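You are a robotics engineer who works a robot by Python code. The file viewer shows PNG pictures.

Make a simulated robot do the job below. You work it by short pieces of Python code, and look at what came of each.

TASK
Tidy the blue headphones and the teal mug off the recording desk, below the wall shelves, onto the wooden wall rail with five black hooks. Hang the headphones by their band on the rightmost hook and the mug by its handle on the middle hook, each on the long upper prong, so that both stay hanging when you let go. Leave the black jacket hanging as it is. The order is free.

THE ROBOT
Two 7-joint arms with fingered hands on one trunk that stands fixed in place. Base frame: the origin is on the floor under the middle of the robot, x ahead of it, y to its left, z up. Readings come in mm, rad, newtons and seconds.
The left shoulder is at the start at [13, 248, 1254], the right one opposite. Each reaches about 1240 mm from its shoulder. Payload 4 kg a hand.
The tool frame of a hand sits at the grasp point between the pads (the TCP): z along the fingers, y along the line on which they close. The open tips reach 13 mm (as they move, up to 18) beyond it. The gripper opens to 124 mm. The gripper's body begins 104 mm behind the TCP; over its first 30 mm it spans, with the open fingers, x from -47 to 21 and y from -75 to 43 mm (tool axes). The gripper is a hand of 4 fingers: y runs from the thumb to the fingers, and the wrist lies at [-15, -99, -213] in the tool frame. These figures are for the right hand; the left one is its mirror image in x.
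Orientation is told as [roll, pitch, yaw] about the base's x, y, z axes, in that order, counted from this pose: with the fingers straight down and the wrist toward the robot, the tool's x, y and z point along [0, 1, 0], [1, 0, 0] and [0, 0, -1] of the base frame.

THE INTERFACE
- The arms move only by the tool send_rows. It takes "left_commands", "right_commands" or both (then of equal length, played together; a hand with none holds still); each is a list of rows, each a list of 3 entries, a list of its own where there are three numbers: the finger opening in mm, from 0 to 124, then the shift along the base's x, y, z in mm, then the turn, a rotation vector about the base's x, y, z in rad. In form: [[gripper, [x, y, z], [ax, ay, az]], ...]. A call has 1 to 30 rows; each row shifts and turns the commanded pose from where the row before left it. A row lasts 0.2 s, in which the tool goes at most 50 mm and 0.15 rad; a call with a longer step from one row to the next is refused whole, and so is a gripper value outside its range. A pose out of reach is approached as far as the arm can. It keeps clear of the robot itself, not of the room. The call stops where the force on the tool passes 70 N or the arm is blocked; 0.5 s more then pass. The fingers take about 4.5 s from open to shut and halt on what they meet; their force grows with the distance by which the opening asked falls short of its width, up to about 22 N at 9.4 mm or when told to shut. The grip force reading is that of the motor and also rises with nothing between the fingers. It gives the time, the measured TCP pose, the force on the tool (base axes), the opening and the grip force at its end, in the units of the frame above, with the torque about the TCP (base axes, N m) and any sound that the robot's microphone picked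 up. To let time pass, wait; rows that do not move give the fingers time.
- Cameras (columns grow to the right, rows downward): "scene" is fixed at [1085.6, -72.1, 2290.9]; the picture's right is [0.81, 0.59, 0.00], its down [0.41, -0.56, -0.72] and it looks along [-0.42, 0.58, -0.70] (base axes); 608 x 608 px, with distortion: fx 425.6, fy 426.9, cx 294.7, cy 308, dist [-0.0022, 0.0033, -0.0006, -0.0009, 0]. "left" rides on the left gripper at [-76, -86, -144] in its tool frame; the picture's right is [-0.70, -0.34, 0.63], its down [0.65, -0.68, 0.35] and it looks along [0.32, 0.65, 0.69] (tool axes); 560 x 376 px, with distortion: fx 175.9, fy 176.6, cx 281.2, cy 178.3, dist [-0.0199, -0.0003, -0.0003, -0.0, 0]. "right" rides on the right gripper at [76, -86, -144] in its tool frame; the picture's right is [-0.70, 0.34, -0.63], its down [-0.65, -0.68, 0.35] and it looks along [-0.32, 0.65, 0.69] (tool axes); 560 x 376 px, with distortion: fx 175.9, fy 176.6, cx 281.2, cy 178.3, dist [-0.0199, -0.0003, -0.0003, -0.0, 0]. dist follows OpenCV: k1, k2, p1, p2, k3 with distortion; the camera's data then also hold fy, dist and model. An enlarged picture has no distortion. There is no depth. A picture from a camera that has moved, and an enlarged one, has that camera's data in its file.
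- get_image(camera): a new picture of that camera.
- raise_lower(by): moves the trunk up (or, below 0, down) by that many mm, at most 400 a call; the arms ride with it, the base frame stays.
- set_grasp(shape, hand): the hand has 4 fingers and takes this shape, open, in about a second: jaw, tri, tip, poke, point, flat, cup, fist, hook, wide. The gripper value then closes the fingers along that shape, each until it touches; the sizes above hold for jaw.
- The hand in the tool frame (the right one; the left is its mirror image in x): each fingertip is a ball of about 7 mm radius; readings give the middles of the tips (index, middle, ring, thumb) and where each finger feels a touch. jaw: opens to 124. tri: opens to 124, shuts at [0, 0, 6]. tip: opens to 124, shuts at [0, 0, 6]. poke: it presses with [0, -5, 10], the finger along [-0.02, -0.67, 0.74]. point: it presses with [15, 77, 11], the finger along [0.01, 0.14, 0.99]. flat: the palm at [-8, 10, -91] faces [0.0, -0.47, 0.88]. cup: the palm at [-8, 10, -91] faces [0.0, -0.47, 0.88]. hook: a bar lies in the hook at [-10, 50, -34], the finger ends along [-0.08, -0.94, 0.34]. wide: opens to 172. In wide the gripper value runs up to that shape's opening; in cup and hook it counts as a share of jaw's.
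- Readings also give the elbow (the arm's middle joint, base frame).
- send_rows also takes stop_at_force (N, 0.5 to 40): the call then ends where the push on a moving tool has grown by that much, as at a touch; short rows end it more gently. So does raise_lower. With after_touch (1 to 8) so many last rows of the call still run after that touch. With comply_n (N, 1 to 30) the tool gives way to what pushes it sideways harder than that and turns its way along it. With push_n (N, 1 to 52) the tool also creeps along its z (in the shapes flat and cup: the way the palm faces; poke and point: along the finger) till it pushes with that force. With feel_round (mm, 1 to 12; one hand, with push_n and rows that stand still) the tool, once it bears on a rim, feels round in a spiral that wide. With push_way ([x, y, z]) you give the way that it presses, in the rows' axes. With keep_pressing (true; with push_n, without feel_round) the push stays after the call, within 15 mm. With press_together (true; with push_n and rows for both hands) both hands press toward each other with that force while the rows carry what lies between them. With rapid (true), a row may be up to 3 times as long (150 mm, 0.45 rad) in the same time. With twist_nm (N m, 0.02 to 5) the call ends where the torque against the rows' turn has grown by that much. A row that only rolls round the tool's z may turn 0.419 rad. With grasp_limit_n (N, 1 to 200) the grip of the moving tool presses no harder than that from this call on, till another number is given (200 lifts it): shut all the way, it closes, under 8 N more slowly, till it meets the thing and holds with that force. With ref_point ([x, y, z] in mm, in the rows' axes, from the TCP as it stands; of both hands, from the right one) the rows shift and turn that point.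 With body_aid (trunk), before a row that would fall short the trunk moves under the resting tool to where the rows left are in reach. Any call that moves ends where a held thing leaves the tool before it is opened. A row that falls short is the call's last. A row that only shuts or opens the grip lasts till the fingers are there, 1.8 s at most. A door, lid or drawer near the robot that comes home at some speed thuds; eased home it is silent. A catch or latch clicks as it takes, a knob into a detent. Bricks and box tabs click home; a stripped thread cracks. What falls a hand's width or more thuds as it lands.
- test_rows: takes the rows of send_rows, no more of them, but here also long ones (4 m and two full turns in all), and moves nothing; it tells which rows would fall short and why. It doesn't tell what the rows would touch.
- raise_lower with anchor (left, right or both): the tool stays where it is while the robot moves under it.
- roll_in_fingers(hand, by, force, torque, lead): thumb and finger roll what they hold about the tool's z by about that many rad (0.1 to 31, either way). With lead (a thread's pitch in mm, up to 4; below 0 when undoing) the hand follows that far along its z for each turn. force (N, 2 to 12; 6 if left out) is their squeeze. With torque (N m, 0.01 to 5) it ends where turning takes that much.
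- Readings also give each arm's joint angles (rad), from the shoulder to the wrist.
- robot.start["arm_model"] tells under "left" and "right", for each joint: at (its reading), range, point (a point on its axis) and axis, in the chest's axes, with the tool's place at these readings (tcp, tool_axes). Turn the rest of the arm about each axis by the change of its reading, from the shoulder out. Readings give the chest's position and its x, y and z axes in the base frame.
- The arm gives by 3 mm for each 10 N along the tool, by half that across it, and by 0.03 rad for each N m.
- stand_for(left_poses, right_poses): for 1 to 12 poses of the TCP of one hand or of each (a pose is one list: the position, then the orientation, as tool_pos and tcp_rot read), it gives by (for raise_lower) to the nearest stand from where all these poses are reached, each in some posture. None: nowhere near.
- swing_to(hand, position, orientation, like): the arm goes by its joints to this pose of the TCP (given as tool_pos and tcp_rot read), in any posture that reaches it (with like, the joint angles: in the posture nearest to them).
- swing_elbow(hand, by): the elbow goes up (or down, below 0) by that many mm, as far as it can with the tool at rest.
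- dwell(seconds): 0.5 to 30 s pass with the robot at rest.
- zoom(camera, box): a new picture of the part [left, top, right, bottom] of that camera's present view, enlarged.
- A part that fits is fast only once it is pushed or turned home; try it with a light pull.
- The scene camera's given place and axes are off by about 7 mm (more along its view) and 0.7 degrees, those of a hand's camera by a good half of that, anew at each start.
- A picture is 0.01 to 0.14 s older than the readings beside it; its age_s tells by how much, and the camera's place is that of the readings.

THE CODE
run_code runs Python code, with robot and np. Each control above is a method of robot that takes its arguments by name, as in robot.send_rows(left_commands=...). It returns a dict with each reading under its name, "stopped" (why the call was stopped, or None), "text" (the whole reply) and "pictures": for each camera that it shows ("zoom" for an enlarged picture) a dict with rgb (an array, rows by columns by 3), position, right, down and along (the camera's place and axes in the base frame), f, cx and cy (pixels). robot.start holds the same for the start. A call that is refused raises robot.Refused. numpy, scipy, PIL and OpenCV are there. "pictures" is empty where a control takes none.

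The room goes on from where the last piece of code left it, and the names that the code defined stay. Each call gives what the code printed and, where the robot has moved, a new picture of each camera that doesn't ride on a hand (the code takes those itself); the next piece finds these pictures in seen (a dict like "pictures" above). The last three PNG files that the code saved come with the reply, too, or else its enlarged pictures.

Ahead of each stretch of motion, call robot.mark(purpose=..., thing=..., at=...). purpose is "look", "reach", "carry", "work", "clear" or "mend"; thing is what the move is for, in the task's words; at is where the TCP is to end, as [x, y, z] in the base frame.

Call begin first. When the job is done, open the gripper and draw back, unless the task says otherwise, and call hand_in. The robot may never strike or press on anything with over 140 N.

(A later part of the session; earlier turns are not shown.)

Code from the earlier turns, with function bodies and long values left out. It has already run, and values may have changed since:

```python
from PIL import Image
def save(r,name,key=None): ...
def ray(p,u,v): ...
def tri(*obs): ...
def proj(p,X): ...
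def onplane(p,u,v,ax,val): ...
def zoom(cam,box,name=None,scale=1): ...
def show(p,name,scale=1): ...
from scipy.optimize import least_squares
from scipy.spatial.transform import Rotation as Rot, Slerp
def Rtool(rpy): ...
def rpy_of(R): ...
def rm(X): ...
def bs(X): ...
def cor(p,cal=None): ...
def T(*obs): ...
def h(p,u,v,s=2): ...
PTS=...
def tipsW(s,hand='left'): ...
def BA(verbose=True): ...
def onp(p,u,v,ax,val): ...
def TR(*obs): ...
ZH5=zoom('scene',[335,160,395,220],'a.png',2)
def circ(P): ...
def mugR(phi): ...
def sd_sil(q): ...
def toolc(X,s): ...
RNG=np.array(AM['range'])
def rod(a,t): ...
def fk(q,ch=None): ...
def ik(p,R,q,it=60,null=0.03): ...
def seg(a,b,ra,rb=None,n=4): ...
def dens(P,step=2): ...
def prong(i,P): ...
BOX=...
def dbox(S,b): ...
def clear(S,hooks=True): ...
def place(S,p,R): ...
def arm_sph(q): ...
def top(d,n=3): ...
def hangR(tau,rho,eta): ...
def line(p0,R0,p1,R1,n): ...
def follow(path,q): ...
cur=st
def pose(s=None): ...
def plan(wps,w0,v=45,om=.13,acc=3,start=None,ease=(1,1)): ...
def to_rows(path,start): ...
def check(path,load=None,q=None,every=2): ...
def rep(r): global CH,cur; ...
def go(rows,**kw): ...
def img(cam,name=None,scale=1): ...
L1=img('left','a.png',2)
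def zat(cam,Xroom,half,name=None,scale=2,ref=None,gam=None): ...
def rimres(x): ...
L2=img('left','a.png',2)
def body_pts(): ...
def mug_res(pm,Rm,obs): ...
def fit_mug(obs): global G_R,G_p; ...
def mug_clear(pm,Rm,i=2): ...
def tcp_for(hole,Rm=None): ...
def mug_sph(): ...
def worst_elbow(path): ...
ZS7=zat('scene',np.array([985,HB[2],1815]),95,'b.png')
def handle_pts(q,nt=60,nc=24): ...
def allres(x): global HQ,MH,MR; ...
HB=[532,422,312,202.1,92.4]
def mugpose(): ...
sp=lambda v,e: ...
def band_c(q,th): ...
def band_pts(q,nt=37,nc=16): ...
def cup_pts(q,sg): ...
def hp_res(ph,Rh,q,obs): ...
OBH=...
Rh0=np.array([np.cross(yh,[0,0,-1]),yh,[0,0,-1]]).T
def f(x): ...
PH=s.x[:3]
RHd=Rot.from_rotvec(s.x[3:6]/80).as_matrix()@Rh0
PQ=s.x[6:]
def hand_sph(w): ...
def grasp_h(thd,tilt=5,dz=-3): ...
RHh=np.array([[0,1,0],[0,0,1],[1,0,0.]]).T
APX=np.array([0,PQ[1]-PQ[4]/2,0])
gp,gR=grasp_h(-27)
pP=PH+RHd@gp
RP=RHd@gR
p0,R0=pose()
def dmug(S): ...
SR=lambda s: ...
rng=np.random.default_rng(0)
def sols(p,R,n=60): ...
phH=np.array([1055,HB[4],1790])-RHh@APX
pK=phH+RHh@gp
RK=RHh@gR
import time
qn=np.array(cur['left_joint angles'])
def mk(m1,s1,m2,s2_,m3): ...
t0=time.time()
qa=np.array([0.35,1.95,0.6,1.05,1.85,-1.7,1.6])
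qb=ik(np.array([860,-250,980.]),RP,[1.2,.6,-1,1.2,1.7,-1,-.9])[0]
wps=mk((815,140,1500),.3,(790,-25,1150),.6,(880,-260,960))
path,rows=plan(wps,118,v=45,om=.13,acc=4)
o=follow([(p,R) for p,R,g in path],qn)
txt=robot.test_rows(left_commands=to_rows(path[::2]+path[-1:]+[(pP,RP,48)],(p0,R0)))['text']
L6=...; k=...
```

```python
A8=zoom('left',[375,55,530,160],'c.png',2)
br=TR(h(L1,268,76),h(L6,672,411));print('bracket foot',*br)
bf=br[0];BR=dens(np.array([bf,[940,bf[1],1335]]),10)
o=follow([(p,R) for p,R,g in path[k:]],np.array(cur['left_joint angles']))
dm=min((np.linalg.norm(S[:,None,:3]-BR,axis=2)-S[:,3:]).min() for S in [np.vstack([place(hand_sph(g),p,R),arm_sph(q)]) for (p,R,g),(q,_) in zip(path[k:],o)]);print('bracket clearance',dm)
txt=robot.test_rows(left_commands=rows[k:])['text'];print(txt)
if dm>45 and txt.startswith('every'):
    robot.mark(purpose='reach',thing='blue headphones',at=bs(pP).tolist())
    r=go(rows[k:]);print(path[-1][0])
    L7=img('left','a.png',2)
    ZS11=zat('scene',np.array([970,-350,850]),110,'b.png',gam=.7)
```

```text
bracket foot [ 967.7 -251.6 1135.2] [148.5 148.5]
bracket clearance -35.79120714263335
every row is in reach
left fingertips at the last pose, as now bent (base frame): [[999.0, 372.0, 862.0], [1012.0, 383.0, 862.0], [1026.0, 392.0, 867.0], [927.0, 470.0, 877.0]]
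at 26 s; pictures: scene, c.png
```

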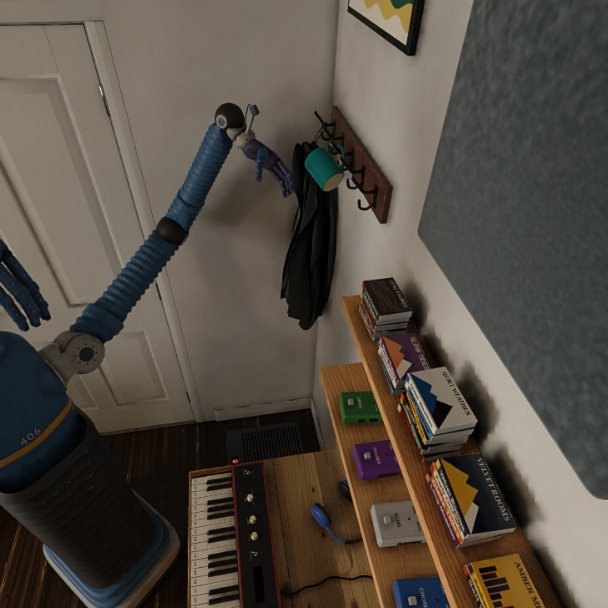

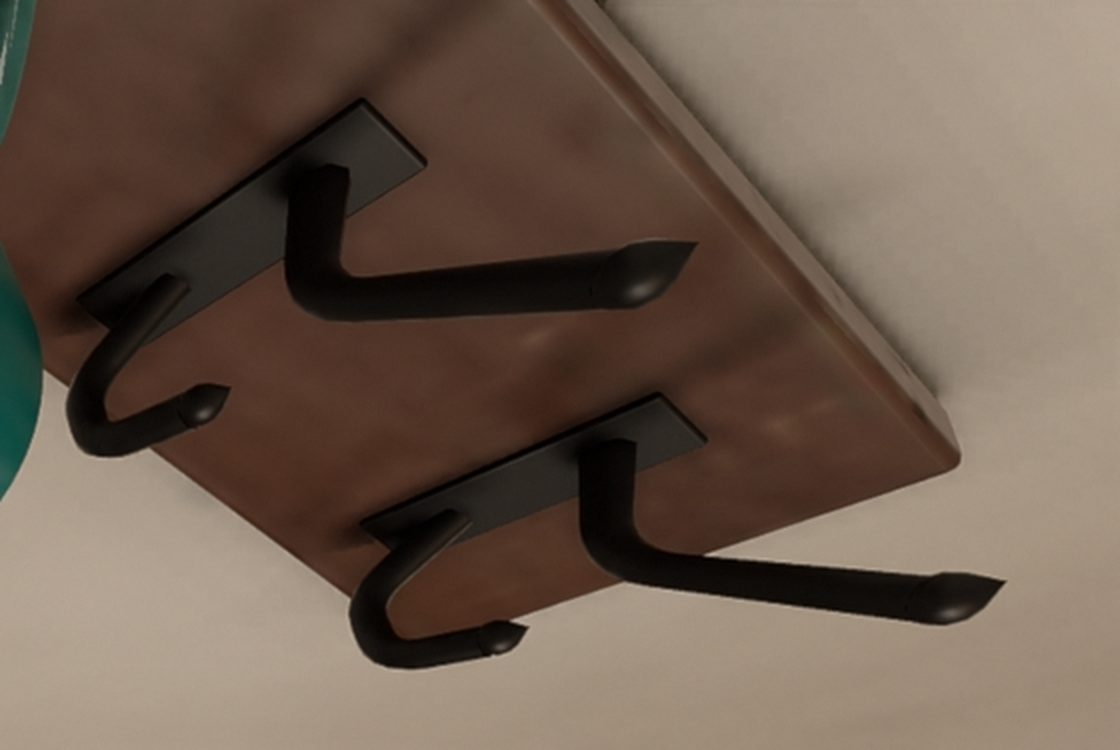

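```python
b1=onp(*h(L6,672,411),0,1092);b2=onp(*h(L1,268,76),0,1092);print(b1,b2)
BR=np.vstack([dens(np.array([bf,[940,bf[1],1335]]),10) for bf in(b1,b2)])
dm=min((np.linalg.norm(S[:,None,:3]-BR,axis=2)-S[:,3:]).min() for S in [np.vstack([place(hand_sph(g),p,R),arm_sph(q)]) for (p,R,g),(q,_) in zip(path[k:],o)]);print('bracket clearance',dm)
if dm>45:
    robot.mark(purpose='reach',thing='blue headphones',at=bs(pP).tolist())
    r=go(rows[k:]);print(path[-1][0])
    L7=img('left','a.png',2)
    ZS11=zat('scene',np.array([970,-350,850]),110,'b.png',gam=.7)
    A9=zoom('left',[250,170,390,300],'c.png',2)
```

```text
[1092.  -176.9 1201. ] [ 1092.  -1309.5  1207.7]
bracket clearance 84.17195189378708
stopped None | t 33.0 | room [ 982.5 -383.3  874.7] | F [-0.4 -0.1  0.1] tq [0.01, 0.01, 0.0] | w 48.7 gf 0.1 | elbow [ 644.1   12.1 1063.7] q [1.096, 0.459, -0.534, 0.766, 1.087, -1.375, -0.885]
tips [[-8.2, 30.3, 4.8], [8.9, 32.4, 4.8], [25.9, 31.3, 0.1], [-0.6, -32.6, 7.4]] {"left joints allow a turn about the tool's z of": [0.349, -2.618]}
chest [-22.9, 3.5, 1253.4]
[ 982.1 -385.5  875.4]
at 33 s; pictures: scene, a.png, b.png, c.png
```

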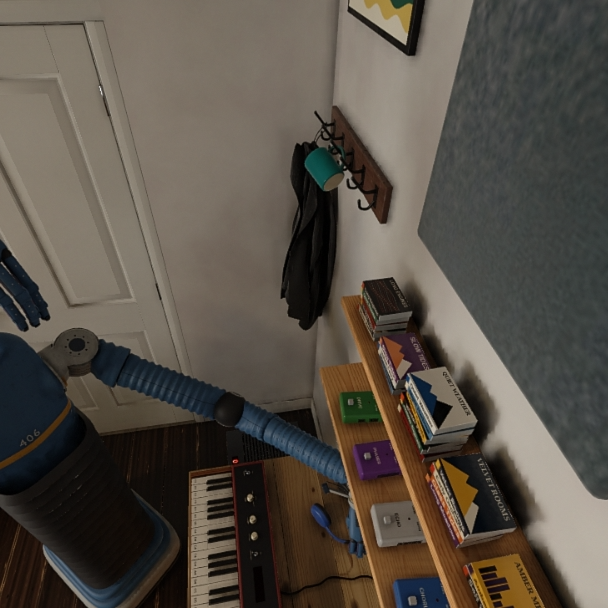

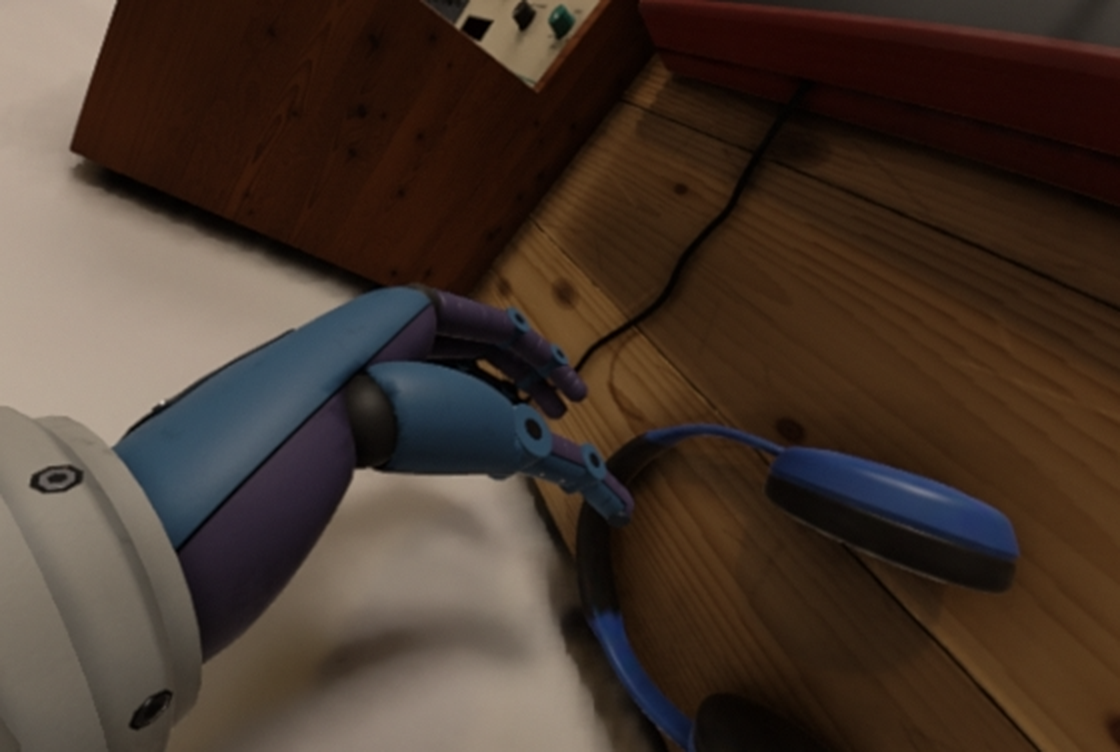

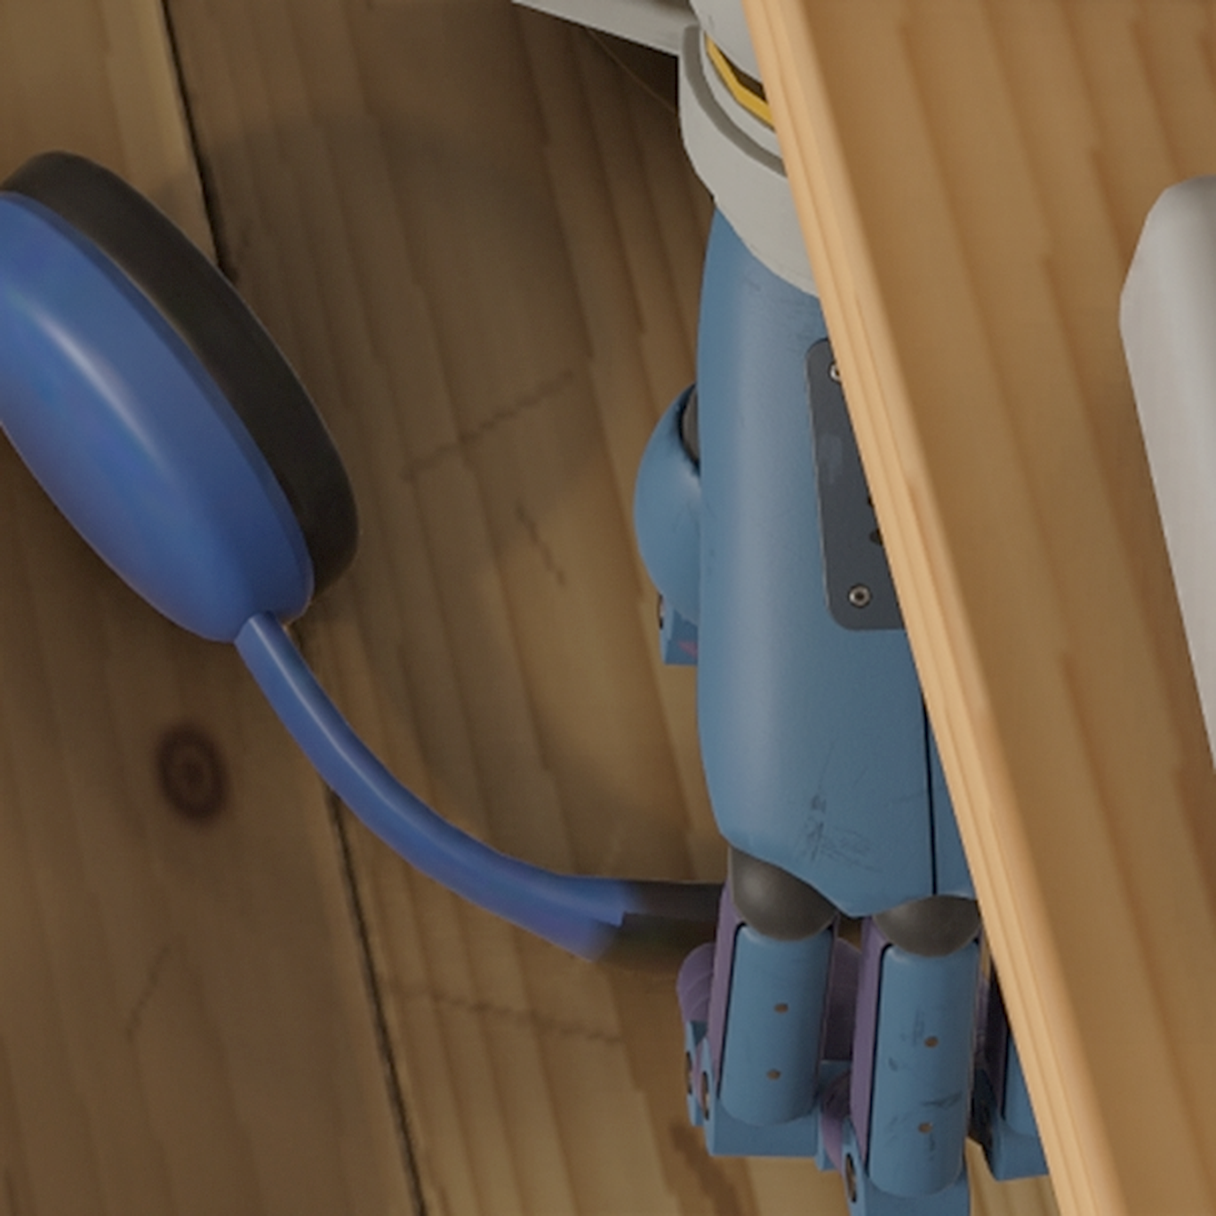

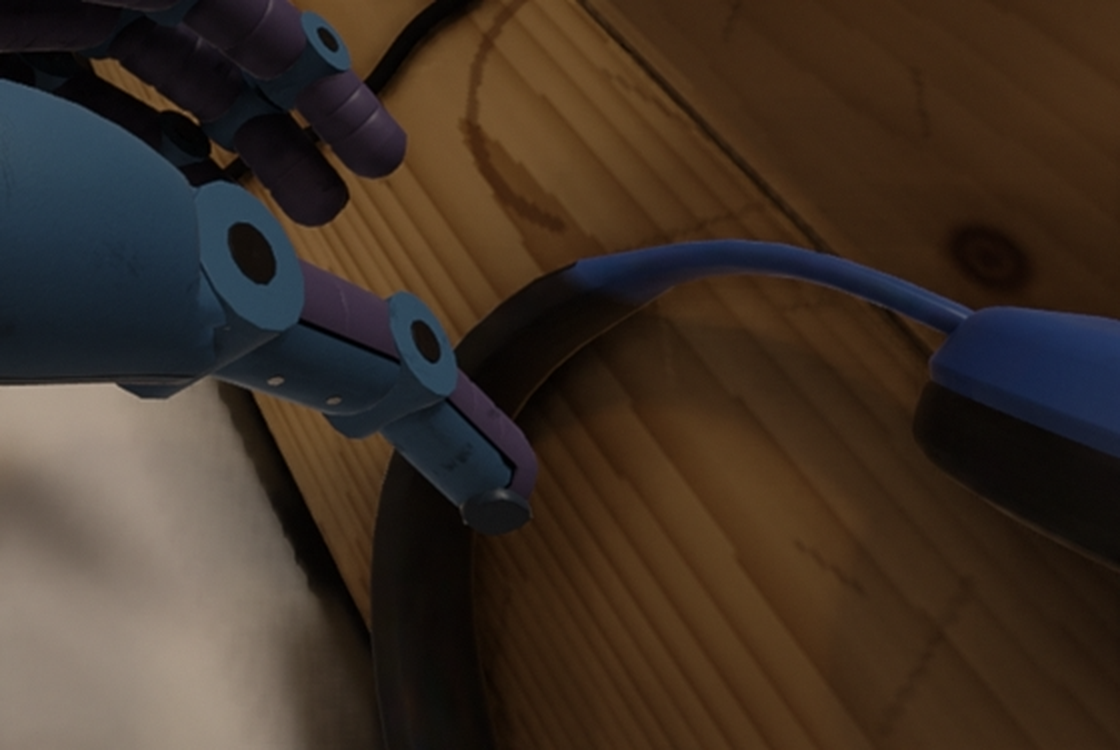

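```python
S7=cur
PTS['knot2']+=[h(A9,988,258),h(ZS11,191,776)]
PTS['p4tr'].append(h(A8,429,163));PTS['p4tl'].append(h(A8,362,97));PTS['p5tr'].append(h(A8,709,440));PTS['p5tl'].append(h(A8,660,392))
PTS['pt5']=[h(A8,1006,581),h(ZH5,364,318)];PTS['pt4']=[h(A8,698,241),h(ZS7,957,806)]
PTS['con']=[h(L1,268,203),h(L2,194,155),h(L7,70,150)]
XP=BA(False)
for n in ('knot2','pt5','pt4','p5tr','p5tl','lo5'): print(n,rm(XP[n]))
ZD=XP['knot2'][2]
OBH.append((A9,2,[(480,322),(540,277),(620,252),(720,239),(820,251),(900,280),(900,312),(820,283),(720,275),(620,322),(560,363),(530,395),(385,480),(372,580),(378,700),(472,560),(480,670),(990,307),(1100,315),(913,425),(1000,510),(1100,560)]))
OBH.append((L7,2,[(900,469),(980,502),(1019,552),(995,590),(900,565),(610,665),(650,717),(635,655),(670,702),(720,694),(800,725)]))
s=least_squares(f,np.r_[PH,Rot.from_matrix(RHd@Rh0.T).as_rotvec()*80,PQ],loss='soft_l1',max_nfev=40)
PH=s.x[:3];RHd=Rot.from_rotvec(s.x[3:6]/80).as_matrix()@Rh0;PQ=s.x[6:]
print(PH,np.round(RHd,3).tolist(),PQ,np.sqrt(np.mean(s.fun**2)),s.fun[-37:])
gp,gR=grasp_h(-27,tilt=2,dz=-3);pP=PH+RHd@gp;RP=RHd@gR;print(pP,np.round(RP,2).tolist())
print('tips at grasp',pP+np.array(cur['left_fingertips'])@RP.T,'desk',ZD)
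p0,R0=pose()
path,rows=plan([(pP-RP[:,2]*30,RP,38),(pP,RP,32)],48,v=18,acc=2)
check(path);print(robot.test_rows(left_commands=rows)['text'])
```

```text
[[ 5.5 -7.1 -5.7  4.4 11.   0.5]
 [-1.4 -4.2 -0.6 -0.9 -4.2 -0.4]
 [ 1.3 -0.6  3.6  4.8  4.  -4.8]]
sd [[3.3 2.8 1.7 2.2 2.7 1.3]
 [0.6 0.7 1.2 1.4 1.  1.8]
 [2.  2.2 2.2 2.4 2.2 2.3]]
knot2 [ 907.7 -342.8  783.1]
pt5 [1014.5   91.5 1828.1]
pt4 [1014.1  202.2 1827.8]
p5tr [1079.1   81.5 1795.5]
p5tl [1079.   103.1 1795.3]
lo5 [1038.    92.8 1758.9]
[ 983.3 -297.7  814.1] [[0.855, 0.514, -0.069], [0.519, -0.846, 0.123], [0.005, -0.141, -0.99]] [ 76.8  93.7   2.1  34.8  10.4  12.7   5.7  63.3 -41.3  18.1  41.7  38.2  28.3] 1.0254923903019222 [-0.1 -0.6  0.9  0.1 -2.1  2.  -0.3 -1.1  0.8  0.7  0.3  0.1 -0.2  0.4 -0.2  0.5 -0.1  0.1  1.1 -0.3 -1.4  0.7 -0.9 -0.9  0.1 -2.   0.6 -0.2 -1.9  0.3 -0.2
 -0.3  0.4 -0.8 -1.2  0.2 -0.5]
[ 989.9 -387.8  805.5] [[1.0, -0.08, -0.03], [-0.08, -0.99, 0.12], [-0.04, -0.12, -0.99]]
tips at grasp [[ 979.  -416.6  797.6]
 [ 995.9 -420.   796.6]
 [1013.1 -420.8  800.6]
 [ 991.7 -354.6  802. ]] desk 783.1022340570621
0 [ 984.3 -385.3  869.4] hand: wall 32, desk 64 | arm: wall 38, kb 135  | e 0 [1.1, 0.4, -0.5, 0.7, 1.1, -1.4, -0.9]
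2 [ 990.7 -391.2  841. ] hand: wall 18, desk 36 | arm: wall 24, kb 141  | e 0 [1.2, 0.4, -0.5, 0.5, 1.1, -1.3, -1.0]
4 [ 990.3 -389.1  811.3] hand: desk 7, wall 18 | arm: wall 24, kb 129  | e 0 [1.2, 0.4, -0.5, 0.5, 1.1, -1.3, -1.0]
5 [ 989.9 -387.8  805.5] hand: desk 1, wall 19 | arm: wall 25, kb 126  | e 0 [1.1, 0.4, -0.5, 0.5, 1.1, -1.3, -1.0]
every row is in reach
left fingertips at the last pose, as now bent (base frame): [[988.0, 397.0, 797.0], [1002.0, 407.0, 796.0], [1015.0, 418.0, 800.0], [954.0, 450.0, 802.0]]
at 33 s; pictures: scene
```

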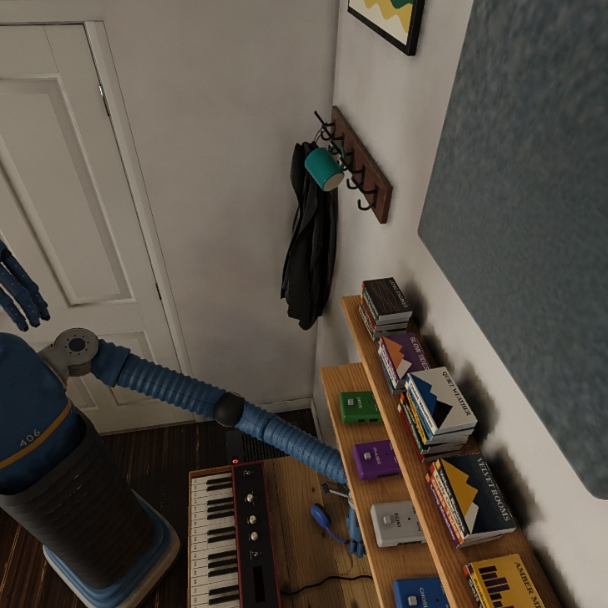

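```python
BOX['desk']=([463,-2000,0],[1080,-48,783.2])
gp,gR=grasp_h(-26,tilt=4,dz=-3);pP=PH+RHd@gp;RP=RHd@gR
path,rows=plan([(pP-RP[:,2]*30,RP,39),(pP,RP,32)],48,v=16,acc=2)
robot.mark(purpose='reach',thing='blue headphones',at=bs(pP).tolist())
r=go(rows);print(pP)
if not r['stopped'] and np.linalg.norm(pose()[0]-pP)<4:
    r=go([[0,[0,0,0],[0,0,0]]])
S8=cur
L8=img('left','a.png',2)
A10=zoom('left',[240,150,360,260],'c.png',2)
Image.fromarray((255*(A10['rgb']/255)**.6).astype(np.uint8)).resize((1120,750),Image.LANCZOS).save('c.png')
```

```text
stopped None | t 34.8 | room [ 991.4 -388.1  805.1] | F [-0.4  0.1  0.2] tq [-0.02, 0.01, 0.03] | w 30.8 gf 0.0 | elbow [ 631.5  -16.5 1055. ] q [1.096, 0.403, -0.525, 0.595, 1.077, -1.276, -0.977]
tips [[-8.2, 22.0, 4.1], [8.4, 23.0, 3.1], [26.4, 24.0, -0.3], [-0.1, -21.7, 7.3]] {"left joints allow a turn about the tool's z of": [0.175, -2.443]}
chest [-22.9, 3.5, 1253.4]
[ 991.5 -387.9  805.4]
stopped None | t 37.4 | room [ 990.4 -388.3  805.3] | F [ 0.2  0.4 -0.1] tq [-0.18, -0.0, 0.0] | w 9.8 gf 18.5 | elbow [ 629.7  -16.7 1052.4] q [1.091, 0.405, -0.522, 0.604, 1.079, -1.274, -0.976]
tips [[-7.8, 6.1, 3.9], [10.1, 7.1, 5.2], [24.5, 4.3, -0.7], [0.2, -18.0, 7.1]] {'left_mean force': [-0.01, 0.11, -0.02], 'left_touch': [[-8.3, 2.3, 5.1], [8.7, 1.4, 4.5], [23.8, -1.6, 0.5], [-0.9, -6.5, -5.7]], 'right_mean force': [-0.16, -0.06, 0.07], "left joints allow a turn about the tool's z of": [0.175, -2.443]}
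chest [-22.8, 3.6, 1253.3]
at 37 s; pictures: scene, a.png, c.png
```

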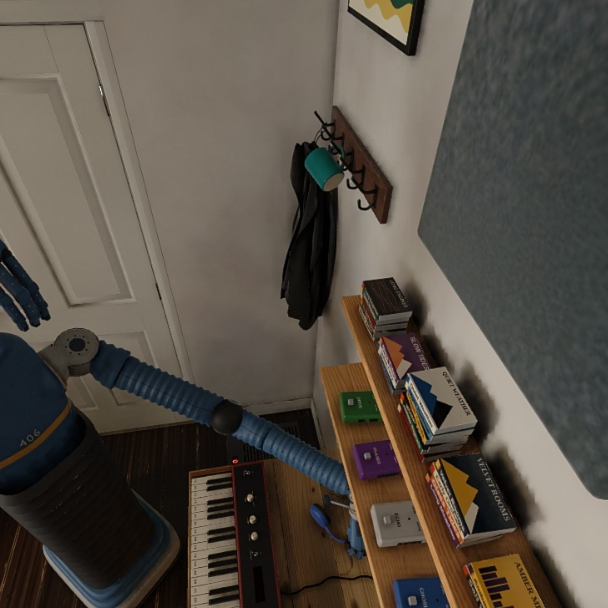

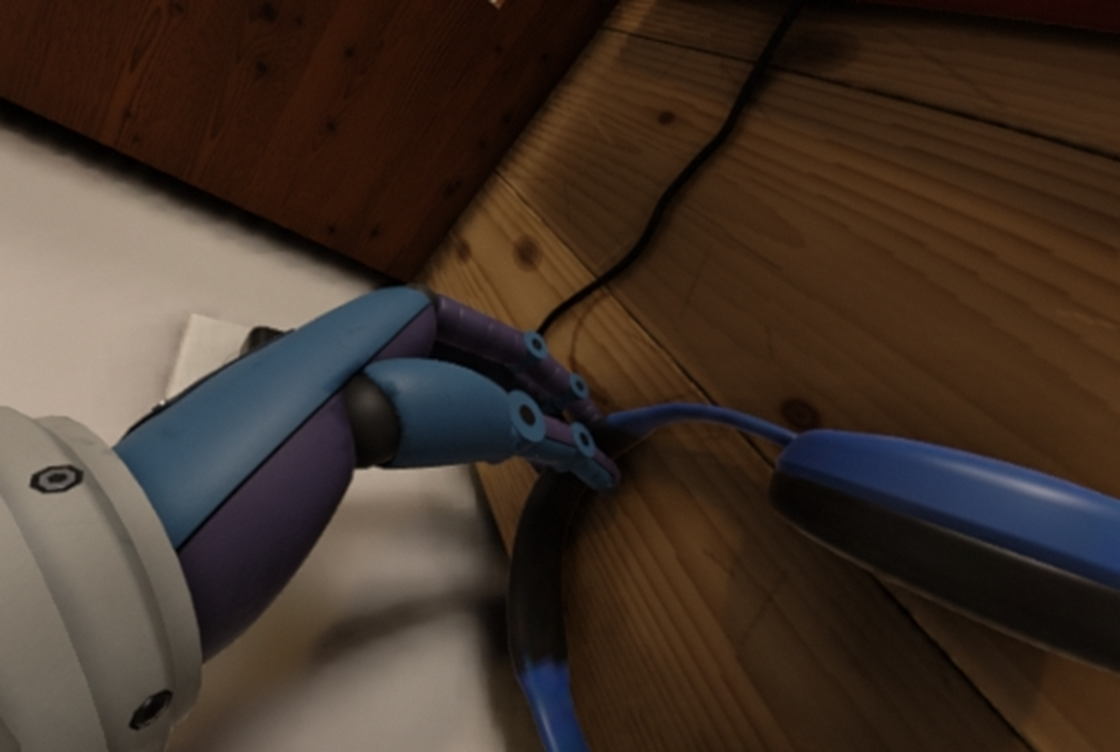

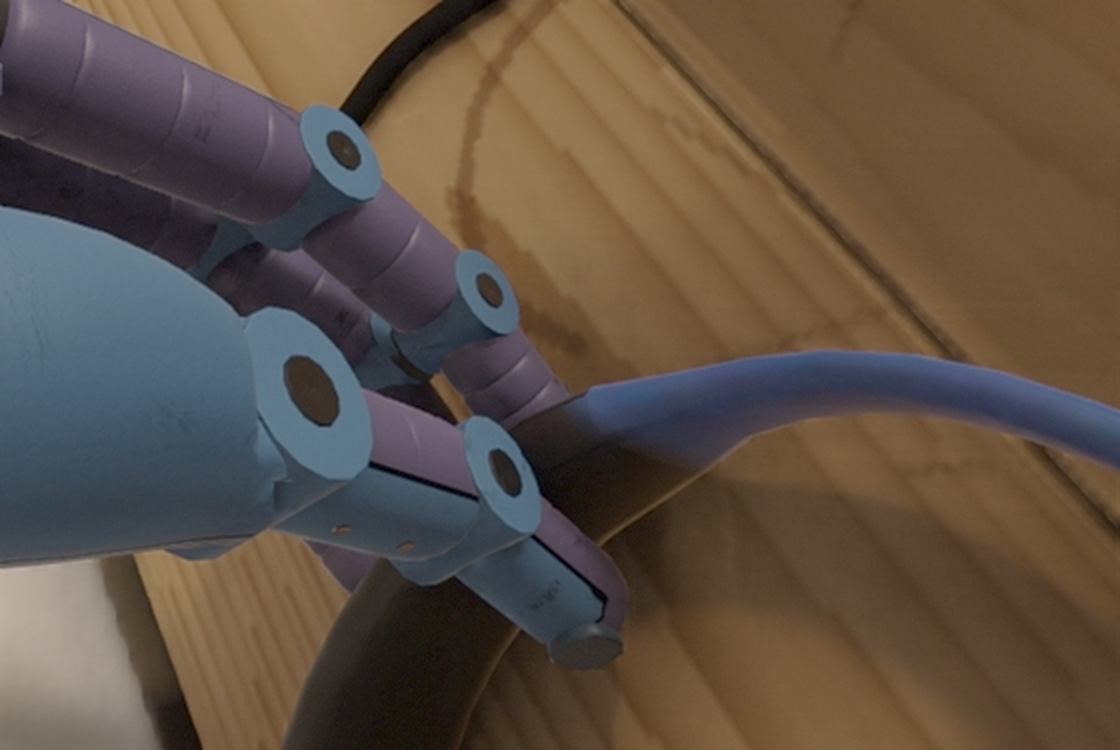

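```python
def fit_hp(obs):
    global gp,gR
    pt,Rt=pose();R_=Rt@gR.T;g0=gp.copy()
    def un(x): R=Rot.from_rotvec(x[3:]/80).as_matrix()@R_;return pt+x[:3]-R@g0,R
    s=least_squares(lambda x:np.r_[hp_res(*un(x),PQ,obs),x[:3]*.1,x[3:]*.01],np.full(6,.1),loss='soft_l1')
    ph,R=un(s.x);gR=R.T@Rt;gp=R.T@(pt-ph)
    print('rms %.2f'%np.sqrt(np.mean(s.fun**2)),'gp',gp,'turn in tool deg',np.degrees(Rt.T@s.x[3:]/80),'apex',ph+R@APX,'axes',np.round(R.T,2).tolist())
    return ph,R
APX=np.array([0,PQ[1]-PQ[4]/2,0]);print(gp)
fit_hp([(A10,2,[(540,412),(650,376),(740,359),(830,350),(930,356),(1030,380),(1100,412),(1050,441),(950,418),(860,415),(660,505),(620,531),(500,660),(465,720),(345,605),(310,670),(290,725)]),(L8,2,[(507,600),(515,670),(535,725),(561,600),(569,680),(578,730),(815,430),(900,437),(1000,460),(1100,487),(770,500),(850,557),(950,608),(1080,665)])])
def hp_sph():
    P=np.vstack([band_pts(PQ,25,8).reshape(-1,3),cup_pts(PQ,1)[::3],cup_pts(PQ,-1)[::3]]);return np.c_[(P-gp)@gR,np.zeros(len(P))]
def tcp_h(apex,R=None):
    R=RHh if R is None else R
    ph=np.array(apex,float)-R@APX;return ph+R@gp,R@gR
HB[4]=92.
p0,R0=pose();pK,RK=tcp_h([965,HB[4],1848])
sl=Slerp([0,1],Rot.from_matrix([R0,RK]));SR=lambda s:sl(s).as_matrix()
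wps=[(p0+[-5,8,35],SR(.03),0),(np.array([955,-335,915]),SR(.15),0),(np.array([865,-200,1055]),SR(.4),0),(np.array([815,-40,1320]),SR(.72),0),(np.array([845,40,1680]),SR(.96),0),(pK+[-60,-2,-22],RK,0),(pK,RK,0)]
path,rows=plan(wps,0,v=42,om=.115,acc=4)
print(len(rows));check(path,(hp_sph(),10));print(worst_elbow(path).max())
print(robot.test_rows(left_commands=to_rows(path[::2]+path[-1:]+[(*tcp_h([1050,92,1835]),0),(*tcp_h([1055,92,1788]),0)],(p0,R0)))['text'])
```

```text
[-39.8  81.7  -3. ]
rms 0.71 gp [-38.8  81.3  -7.5] turn in tool deg [ 4.1  2.1 -0.4] apex [1027.1 -373.   799.7] axes [[0.86, 0.51, 0.08], [0.52, -0.84, -0.17], [-0.02, 0.19, -0.98]]
34
0 [ 989.7 -386.9  813.5] hand: desk 16, wall 31 | arm: wall 37, kb 112 | load: desk 3, wall 25 | e 0 [1.1, 0.4, -0.5, 0.6, 1.1, -1.3, -1.0]
2 [ 982.4 -375.5  852.6] hand: wall 54, desk 56 | arm: wall 60, kb 109 | load: desk 34, wall 34 | e 0 [1.0, 0.5, -0.5, 0.9, 1.1, -1.3, -0.8]
4 [ 956.7 -337.6  911.5] hand: wall 103, desk 114 | arm: wall 124, kb 128 | load: wall 65, desk 71 | e 0 [0.9, 0.6, -0.5, 1.3, 1.0, -1.2, -0.6]
6 [ 920.8 -287.5  967. ] hand: sh1 136, wall 139 | arm: sh1 142, kb 169 | load: kb 68, desk 105 | e 0 [0.7, 0.8, -0.4, 1.6, 0.9, -1.1, -0.4]
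8 [ 883.1 -233.5 1017.7] hand: sh1 151, wall 179 | arm: sh1 157, kb 215 | load: kb 59, desk 136 | e 0 [0.6, 0.9, -0.3, 1.9, 0.8, -1.1, -0.3]
10 [ 857.7 -182.4 1077.8] hand: sh1 165, wall 206 | arm: sh1 186, side 228 | load: kb 87, wall 179 | e 0 [0.4, 1.0, -0.2, 2.1, 0.7, -1.0, -0.1]
12 [ 839.3 -134.7 1143.3] hand: sh1 137, wall 227 | arm: side 179, sh1 223 | load: kb 133, sh1 168 | e 0 [0.3, 1.1, -0.0, 2.2, 0.5, -1.0, 0.0]
14 [ 824.7  -90.6 1212.2] hand: sh1 108, wall 245 | arm: side 149, jack3 251 | load: sh1 125, kb 190 | e 0 [0.2, 1.1, 0.2, 2.3, 0.5, -1.0, 0.1]
16 [ 816.1  -53.2 1285.8] hand: sh1 95, wall 257 | arm: side 140, jack3 259 | load: sh1 99, wall 236 | e 0 [0.1, 1.1, 0.3, 2.4, 0.4, -1.0, 0.1]
18 [ 815.6  -25.7 1364.2] hand: sh1 104, sh2 235 | arm: side 140, jack3 252 | load: sh1 102, wall 240 | e 0 [0.2, 1.2, 0.4, 2.4, 0.4, -1.0, 0.1]
20 [ 819.3   -3.4 1444.1] hand: sh1 116, sh2 196 | arm: side 139, jack3 239 | load: sh1 111, sh2 205 | e 0 [0.3, 1.2, 0.4, 2.3, 0.4, -1.0, 0.1]
22 [ 825.8   15.2 1524.9] hand: sh1 159, sh2 164 | arm: side 129, jack3 229 | load: sh1 113, sh2 167 | e 0 [0.4, 1.3, 0.3, 2.3, 0.4, -1.0, 0.2]
24 [ 834.8   30.  1606.1] hand: sh2 156, books 200 | arm: side 91, jack3 241 | load: sh1 121, sh2 147 | e 0 [0.6, 1.5, 0.1, 2.2, 0.3, -0.9, 0.4]
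26 [ 846.2   40.8 1687.7] hand: sh2 171, hook5 186 | arm: side 59, jack3 279 | load: sh2 131, sh1 160 | e 0 [0.5, 1.9, 0.2, 2.1, 0.2, -0.8, 0.7]
28 [ 867.2   47.5 1767.7] hand: hook5 141, hook4 194 | arm: side 76, jack3 300 | load: sh2 121, hook5 123 | e 0 [0.3, 2.0, 0.3, 1.9, 0.2, -0.7, 0.8]
30 [ 909.9   51.9 1826.7] hand: hook5 90, rail 152 | arm: side 103, hook5 270 | load: hook5 76, hook4 93 | e 0 [0.2, 2.1, 0.4, 1.7, 0.2, -0.6, 0.9]
32 [ 949.4   53.1 1839.4] hand: hook5 54, rail 113 | arm: side 122, hook5 229 | load: hook5 45, hook4 58 | e 0 [0.1, 2.1, 0.4, 1.6, 0.2, -0.5, 0.9]
33 [ 957.5   53.2 1840.8] hand: hook5 47, rail 105 | arm: side 126, hook5 221 | load: hook5 40, hook4 52 | e 0 [0.1, 2.1, 0.5, 1.6, 0.2, -0.5, 0.9]
567.9455872680403
every row is in reach
left fingertips at the last pose, as now bent (base frame): [[715.0, 775.0, 1781.0], [704.0, 784.0, 1792.0], [691.0, 791.0, 1798.0], [703.0, 791.0, 1766.0]]
at 37 s; pictures: scene
```

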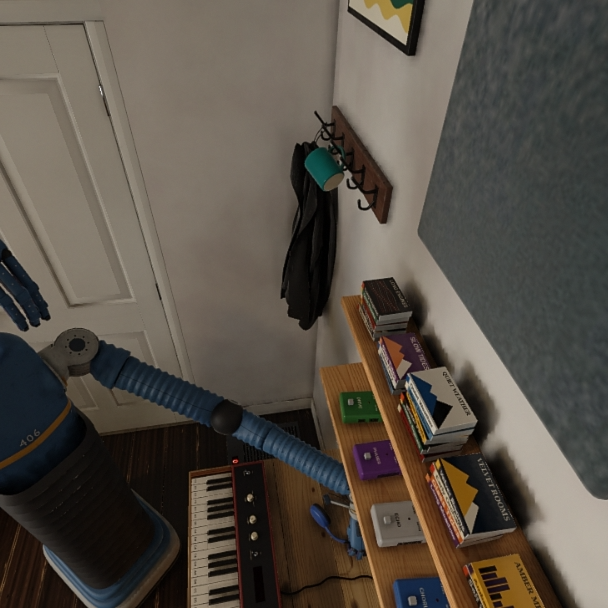

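```python
robot.mark(purpose='carry',thing='blue headphones',at=bs(tcp_h([1055,92,1788])[0]).tolist())
r=go(rows[:5])
L9=img('left','a.png',2)
ZS12=zat('scene',pose()[0]+[0,70,-20],150,'b.png',gam=.7)
A11=zoom('left',[240,150,360,260])
def showg(p,n,g=.6): Image.fromarray((255*(p['rgb']/255)**g).astype(np.uint8)).resize((p['rgb'].shape[1]*2,p['rgb'].shape[0]*2),Image.LANCZOS).save(n)
showg(A11,'c.png')
```

```text
stopped None | t 39.1 | room [ 957.9 -339.9  910.6] | F [ 0.3 -0.  -2.5] tq [-0.22, -0.08, 0.01] | w 11.7 gf 21.9 | elbow [636.8 131.5 995.4] q [0.859, 0.635, -0.468, 1.29, 0.991, -1.22, -0.613]
tips [[-6.4, 6.6, 4.6], [8.4, 6.6, 5.5], [26.4, 2.9, -1.1], [-1.2, -17.6, 7.9]] {'left_touch': [[-6.3, 3.0, 5.6], [9.1, 2.1, 4.6], [23.6, -2.6, -0.6], [-1.6, -6.0, -5.5]], "left joints allow a turn about the tool's z of": [2.443, -4.014]}
chest [-23.1, 4.2, 1253.7]
at 39 s; pictures: scene, a.png, b.png, c.png
```

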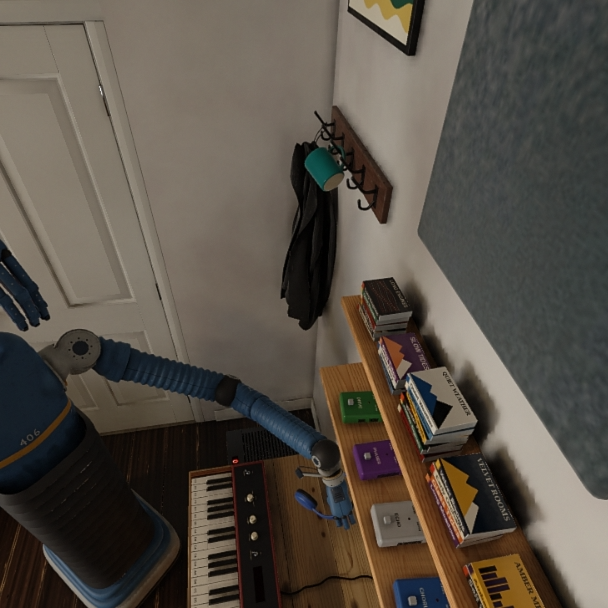

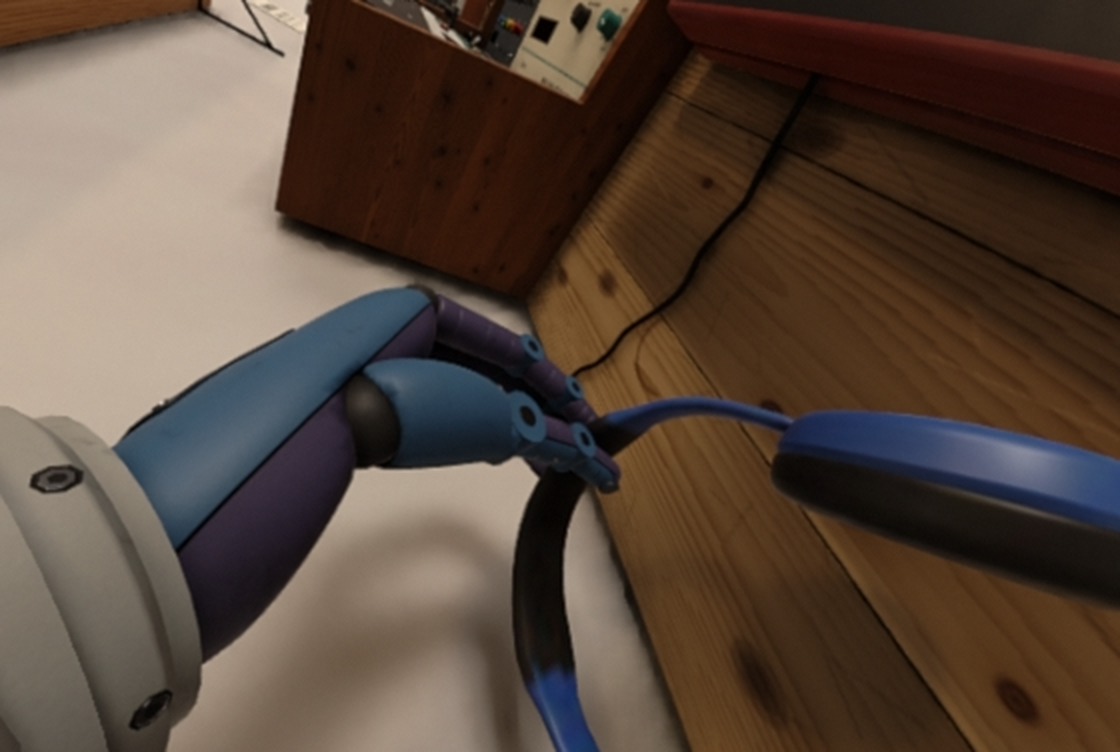

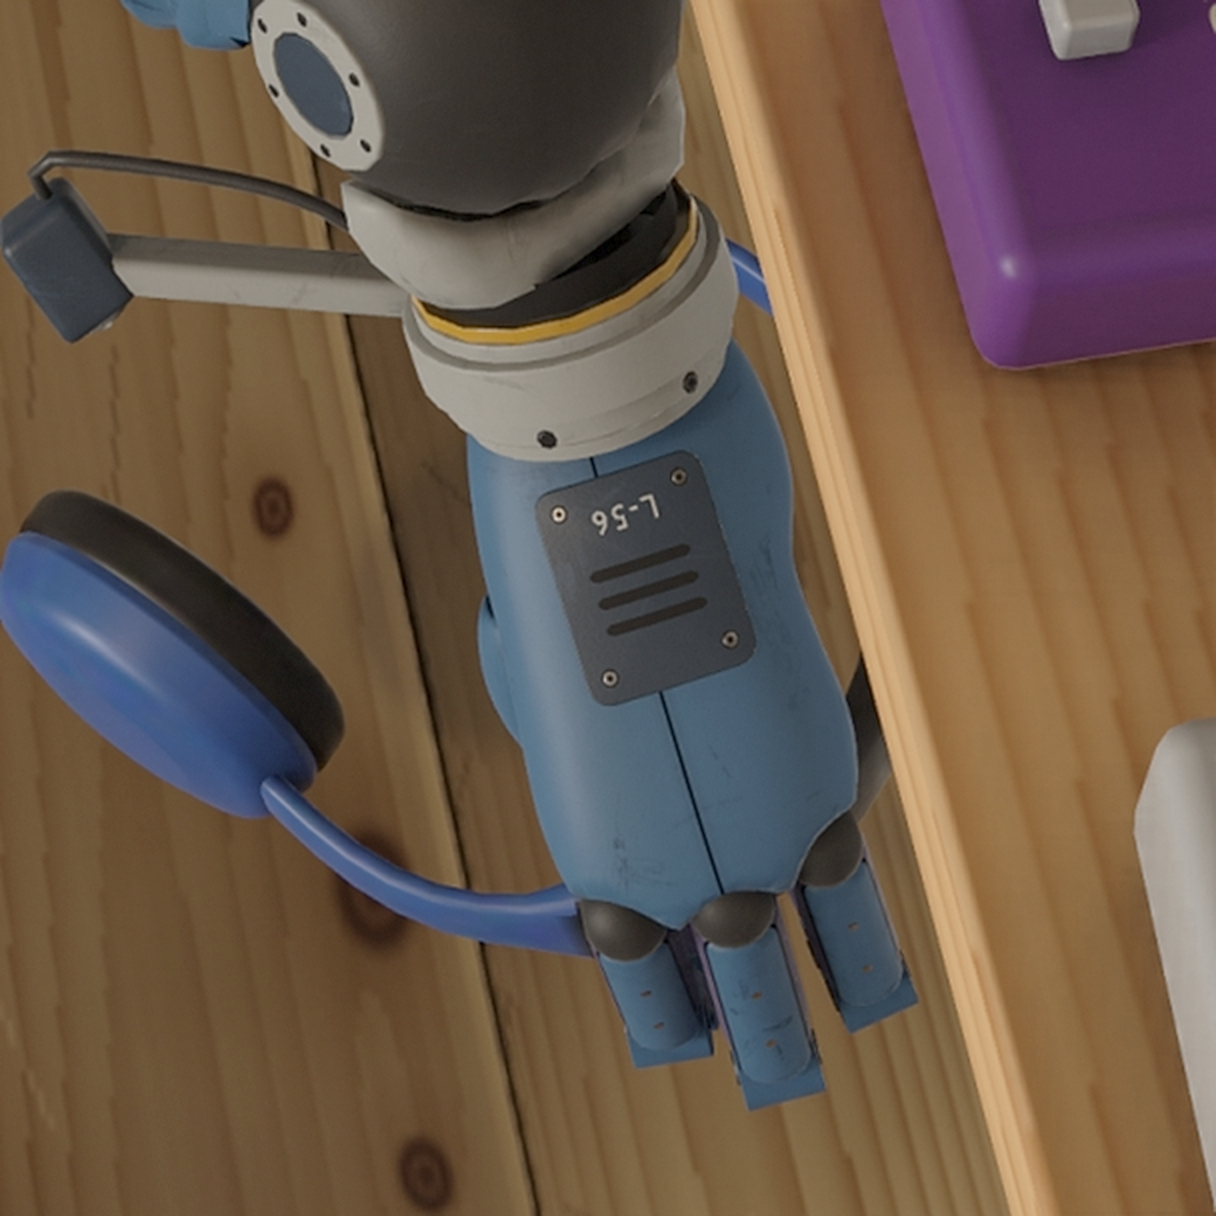

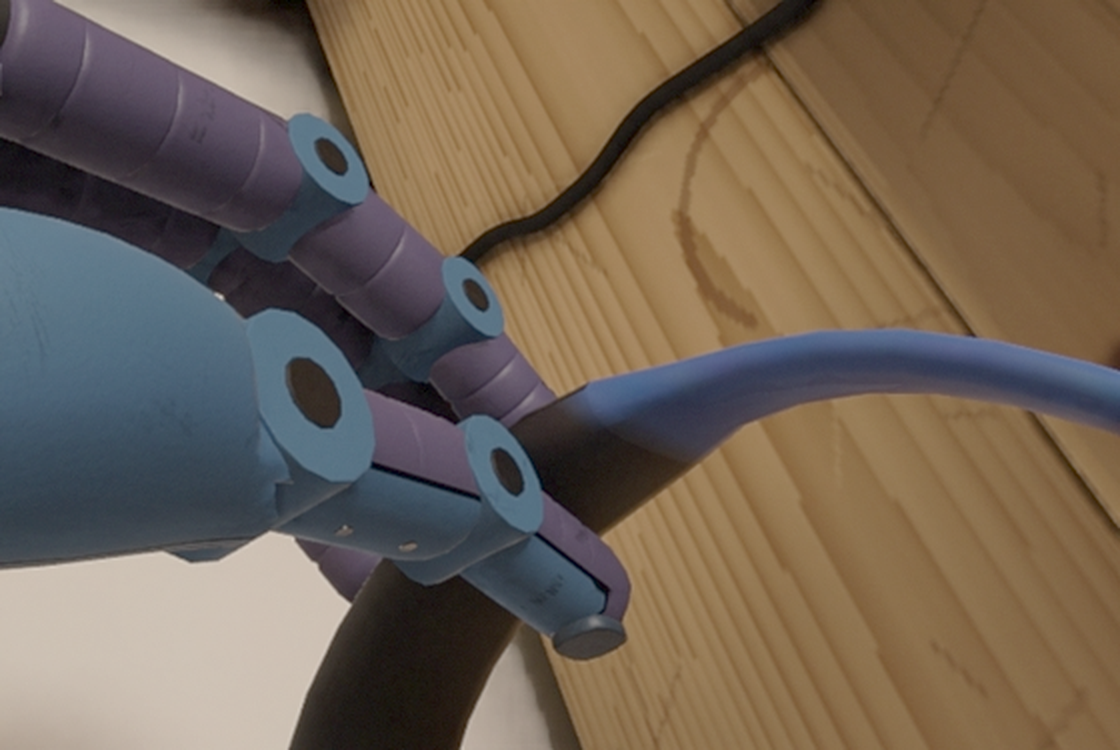

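```python
fit_hp([(A11,2,[(540,408),(650,366),(740,344),(830,331),(930,331),(1030,344),(1100,361),(1100,426),(1000,403),(900,393),(660,493),(620,519),(500,662),(470,720),(345,615),(315,680),(297,730)]),(L9,2,[(512,600),(520,675),(545,730),(565,600),(574,680),(588,732),(820,410),(900,413),(1000,427),(1100,450),(772,475),(850,522),(950,560),(1080,598)]),
(ZS12,2,[(60,491),(160,537),(260,615),(344,720),(250,819),(150,765),(50,680),(330,828),(400,868),(470,888),(320,862),(400,916),(480,942)])])
p0,R0=pose();pK,RK=tcp_h([965,HB[4],1848])
sl=Slerp([0,1],Rot.from_matrix([R0,RK]));SR=lambda s:sl(s).as_matrix()
wps=[(np.array([870,-195,1060]),SR(.29),0),(np.array([825,-30,1320]),SR(.67),0),(np.array([852,42,1680]),SR(.95),0),(pK+[-58,-2,-22],RK,0),(pK,RK,0)]
path,rows=plan(wps,0,v=43,om=.118,acc=3)
print(len(rows));check(path,(hp_sph(),10),every=3);print(worst_elbow(path).max())
txt=robot.test_rows(left_commands=to_rows(path[::2]+path[-1:]+[(*tcp_h([1050,92,1835]),0),(*tcp_h([1055,92,1788]),0)],(p0,R0)))['text'];print(txt)
mc=min(min(clear(place(np.vstack([hp_sph(),hand_sph(10)]),p,R)).values()) for p,R,g in path);print(mc)
if txt.startswith('every') and mc>30 and worst_elbow(path).max()<590:
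    r=go(rows);print(pK)
    S10=cur
    L10=img('left');showg(L10,'a.png')
    ZS13=zat('scene',np.array([985,92,1775]),130,'b.png',gam=.7)
    A12=zoom('left',[220,150,360,290]);showg(A12,'c.png')
```

```text
rms 1.15 gp [-42.4  83.4  -1.9] turn in tool deg [-3.1  1.6 -5.4] apex [ 991.7 -314.3  916.1] axes [[0.71, 0.69, 0.16], [0.67, -0.72, 0.14], [0.21, 0.01, -0.98]]
30
0 [ 953.  -333.   916.6] hand: wall 107, desk 119 | arm: kb 129, wall 135 | load: desk 71, wall 75 | e 0 [0.8, 0.7, -0.5, 1.3, 1.0, -1.2, -0.6]
3 [ 910.8 -271.8  973.8] hand: sh1 137, wall 150 | arm: sh1 143, kb 177 | load: kb 54, desk 106 | e 0 [0.7, 0.8, -0.4, 1.7, 0.9, -1.1, -0.4]
6 [ 869.5 -193.6 1061.8] hand: sh1 156, wall 193 | arm: sh1 162, jack3 223 | load: kb 79, desk 168 | e 0 [0.5, 1.0, -0.3, 2.0, 0.7, -1.1, -0.2]
9 [ 844.2 -118.7 1158.6] hand: sh1 122, wall 222 | arm: side 168, sh1 218 | load: kb 147, sh1 156 | e 0 [0.3, 1.1, -0.0, 2.2, 0.6, -1.0, -0.0]
12 [ 827.6  -53.3 1263.6] hand: sh1 90, wall 243 | arm: side 130, jack3 251 | load: sh1 108, wall 229 | e 0 [0.1, 1.2, 0.3, 2.3, 0.5, -1.0, 0.0]
15 [ 826.   -11.6 1381.2] hand: sh1 103, sh2 219 | arm: side 127, jack3 246 | load: sh1 109, wall 237 | e 0 [0.2, 1.2, 0.4, 2.3, 0.5, -1.0, 0.0]
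18 [ 832.7   17.7 1502.5] hand: sh1 143, sh2 169 | arm: side 114, jack3 236 | load: sh1 119, sh2 181 | e 0 [0.3, 1.4, 0.4, 2.3, 0.5, -1.0, 0.1]
21 [ 844.9   37.3 1625.4] hand: sh2 154, books 199 | arm: side 74, jack3 250 | load: sh1 133, sh2 150 | e 0 [0.4, 1.7, 0.3, 2.1, 0.4, -0.9, 0.4]
24 [ 867.1   44.9 1748. ] hand: hook5 145, books 193 | arm: side 78, jack3 290 | load: sh2 124, hook5 137 | e 0 [0.3, 1.9, 0.4, 1.9, 0.4, -0.7, 0.5]
27 [ 932.8   48.7 1835.4] hand: hook5 70, rail 130 | arm: side 119, hook5 247 | load: hook5 62, hook4 77 | e 0 [0.1, 2.1, 0.5, 1.6, 0.5, -0.6, 0.6]
29 [ 963.1   49.6 1843. ] hand: hook5 45, rail 100 | arm: side 133, hook5 216 | load: hook5 40, hook4 52 | e 0 [0.1, 2.1, 0.5, 1.5, 0.4, -0.5, 0.6]
570.1361201171076
every row is in reach
left fingertips at the last pose, as now bent (base frame): [[718.0, 778.0, 1785.0], [710.0, 786.0, 1795.0], [694.0, 792.0, 1803.0], [706.0, 794.0, 1770.0]]
39.820087286281826
stopped None | t 45.9 | room [ 961.7   51.3 1843.2] | F [-0.1 -0.2 -1.5] tq [-0.12, -0.08, -0.02] | w 9.0 gf 21.8 | elbow [ 693.3  249.8 1317.9] q [1.693, 0.965, -0.365, 1.541, 0.503, -0.963, -0.536]
tips [[-7.0, 6.6, 6.4], [9.6, 5.8, 5.1], [24.9, 1.8, 0.4], [-0.4, -16.5, 7.8]] {'left_touch': [[-7.0, 2.6, 4.7], [6.7, 1.1, 4.9], [24.3, -1.0, -0.9], [1.1, -7.9, -1.3]], "left joints allow a turn about the tool's z of": [2.967, -4.189]}
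chest [-23.1, 5.8, 1251.4]
[ 963.1   49.6 1843. ]
at 46 s; pictures: scene, a.png, b.png, c.png
```

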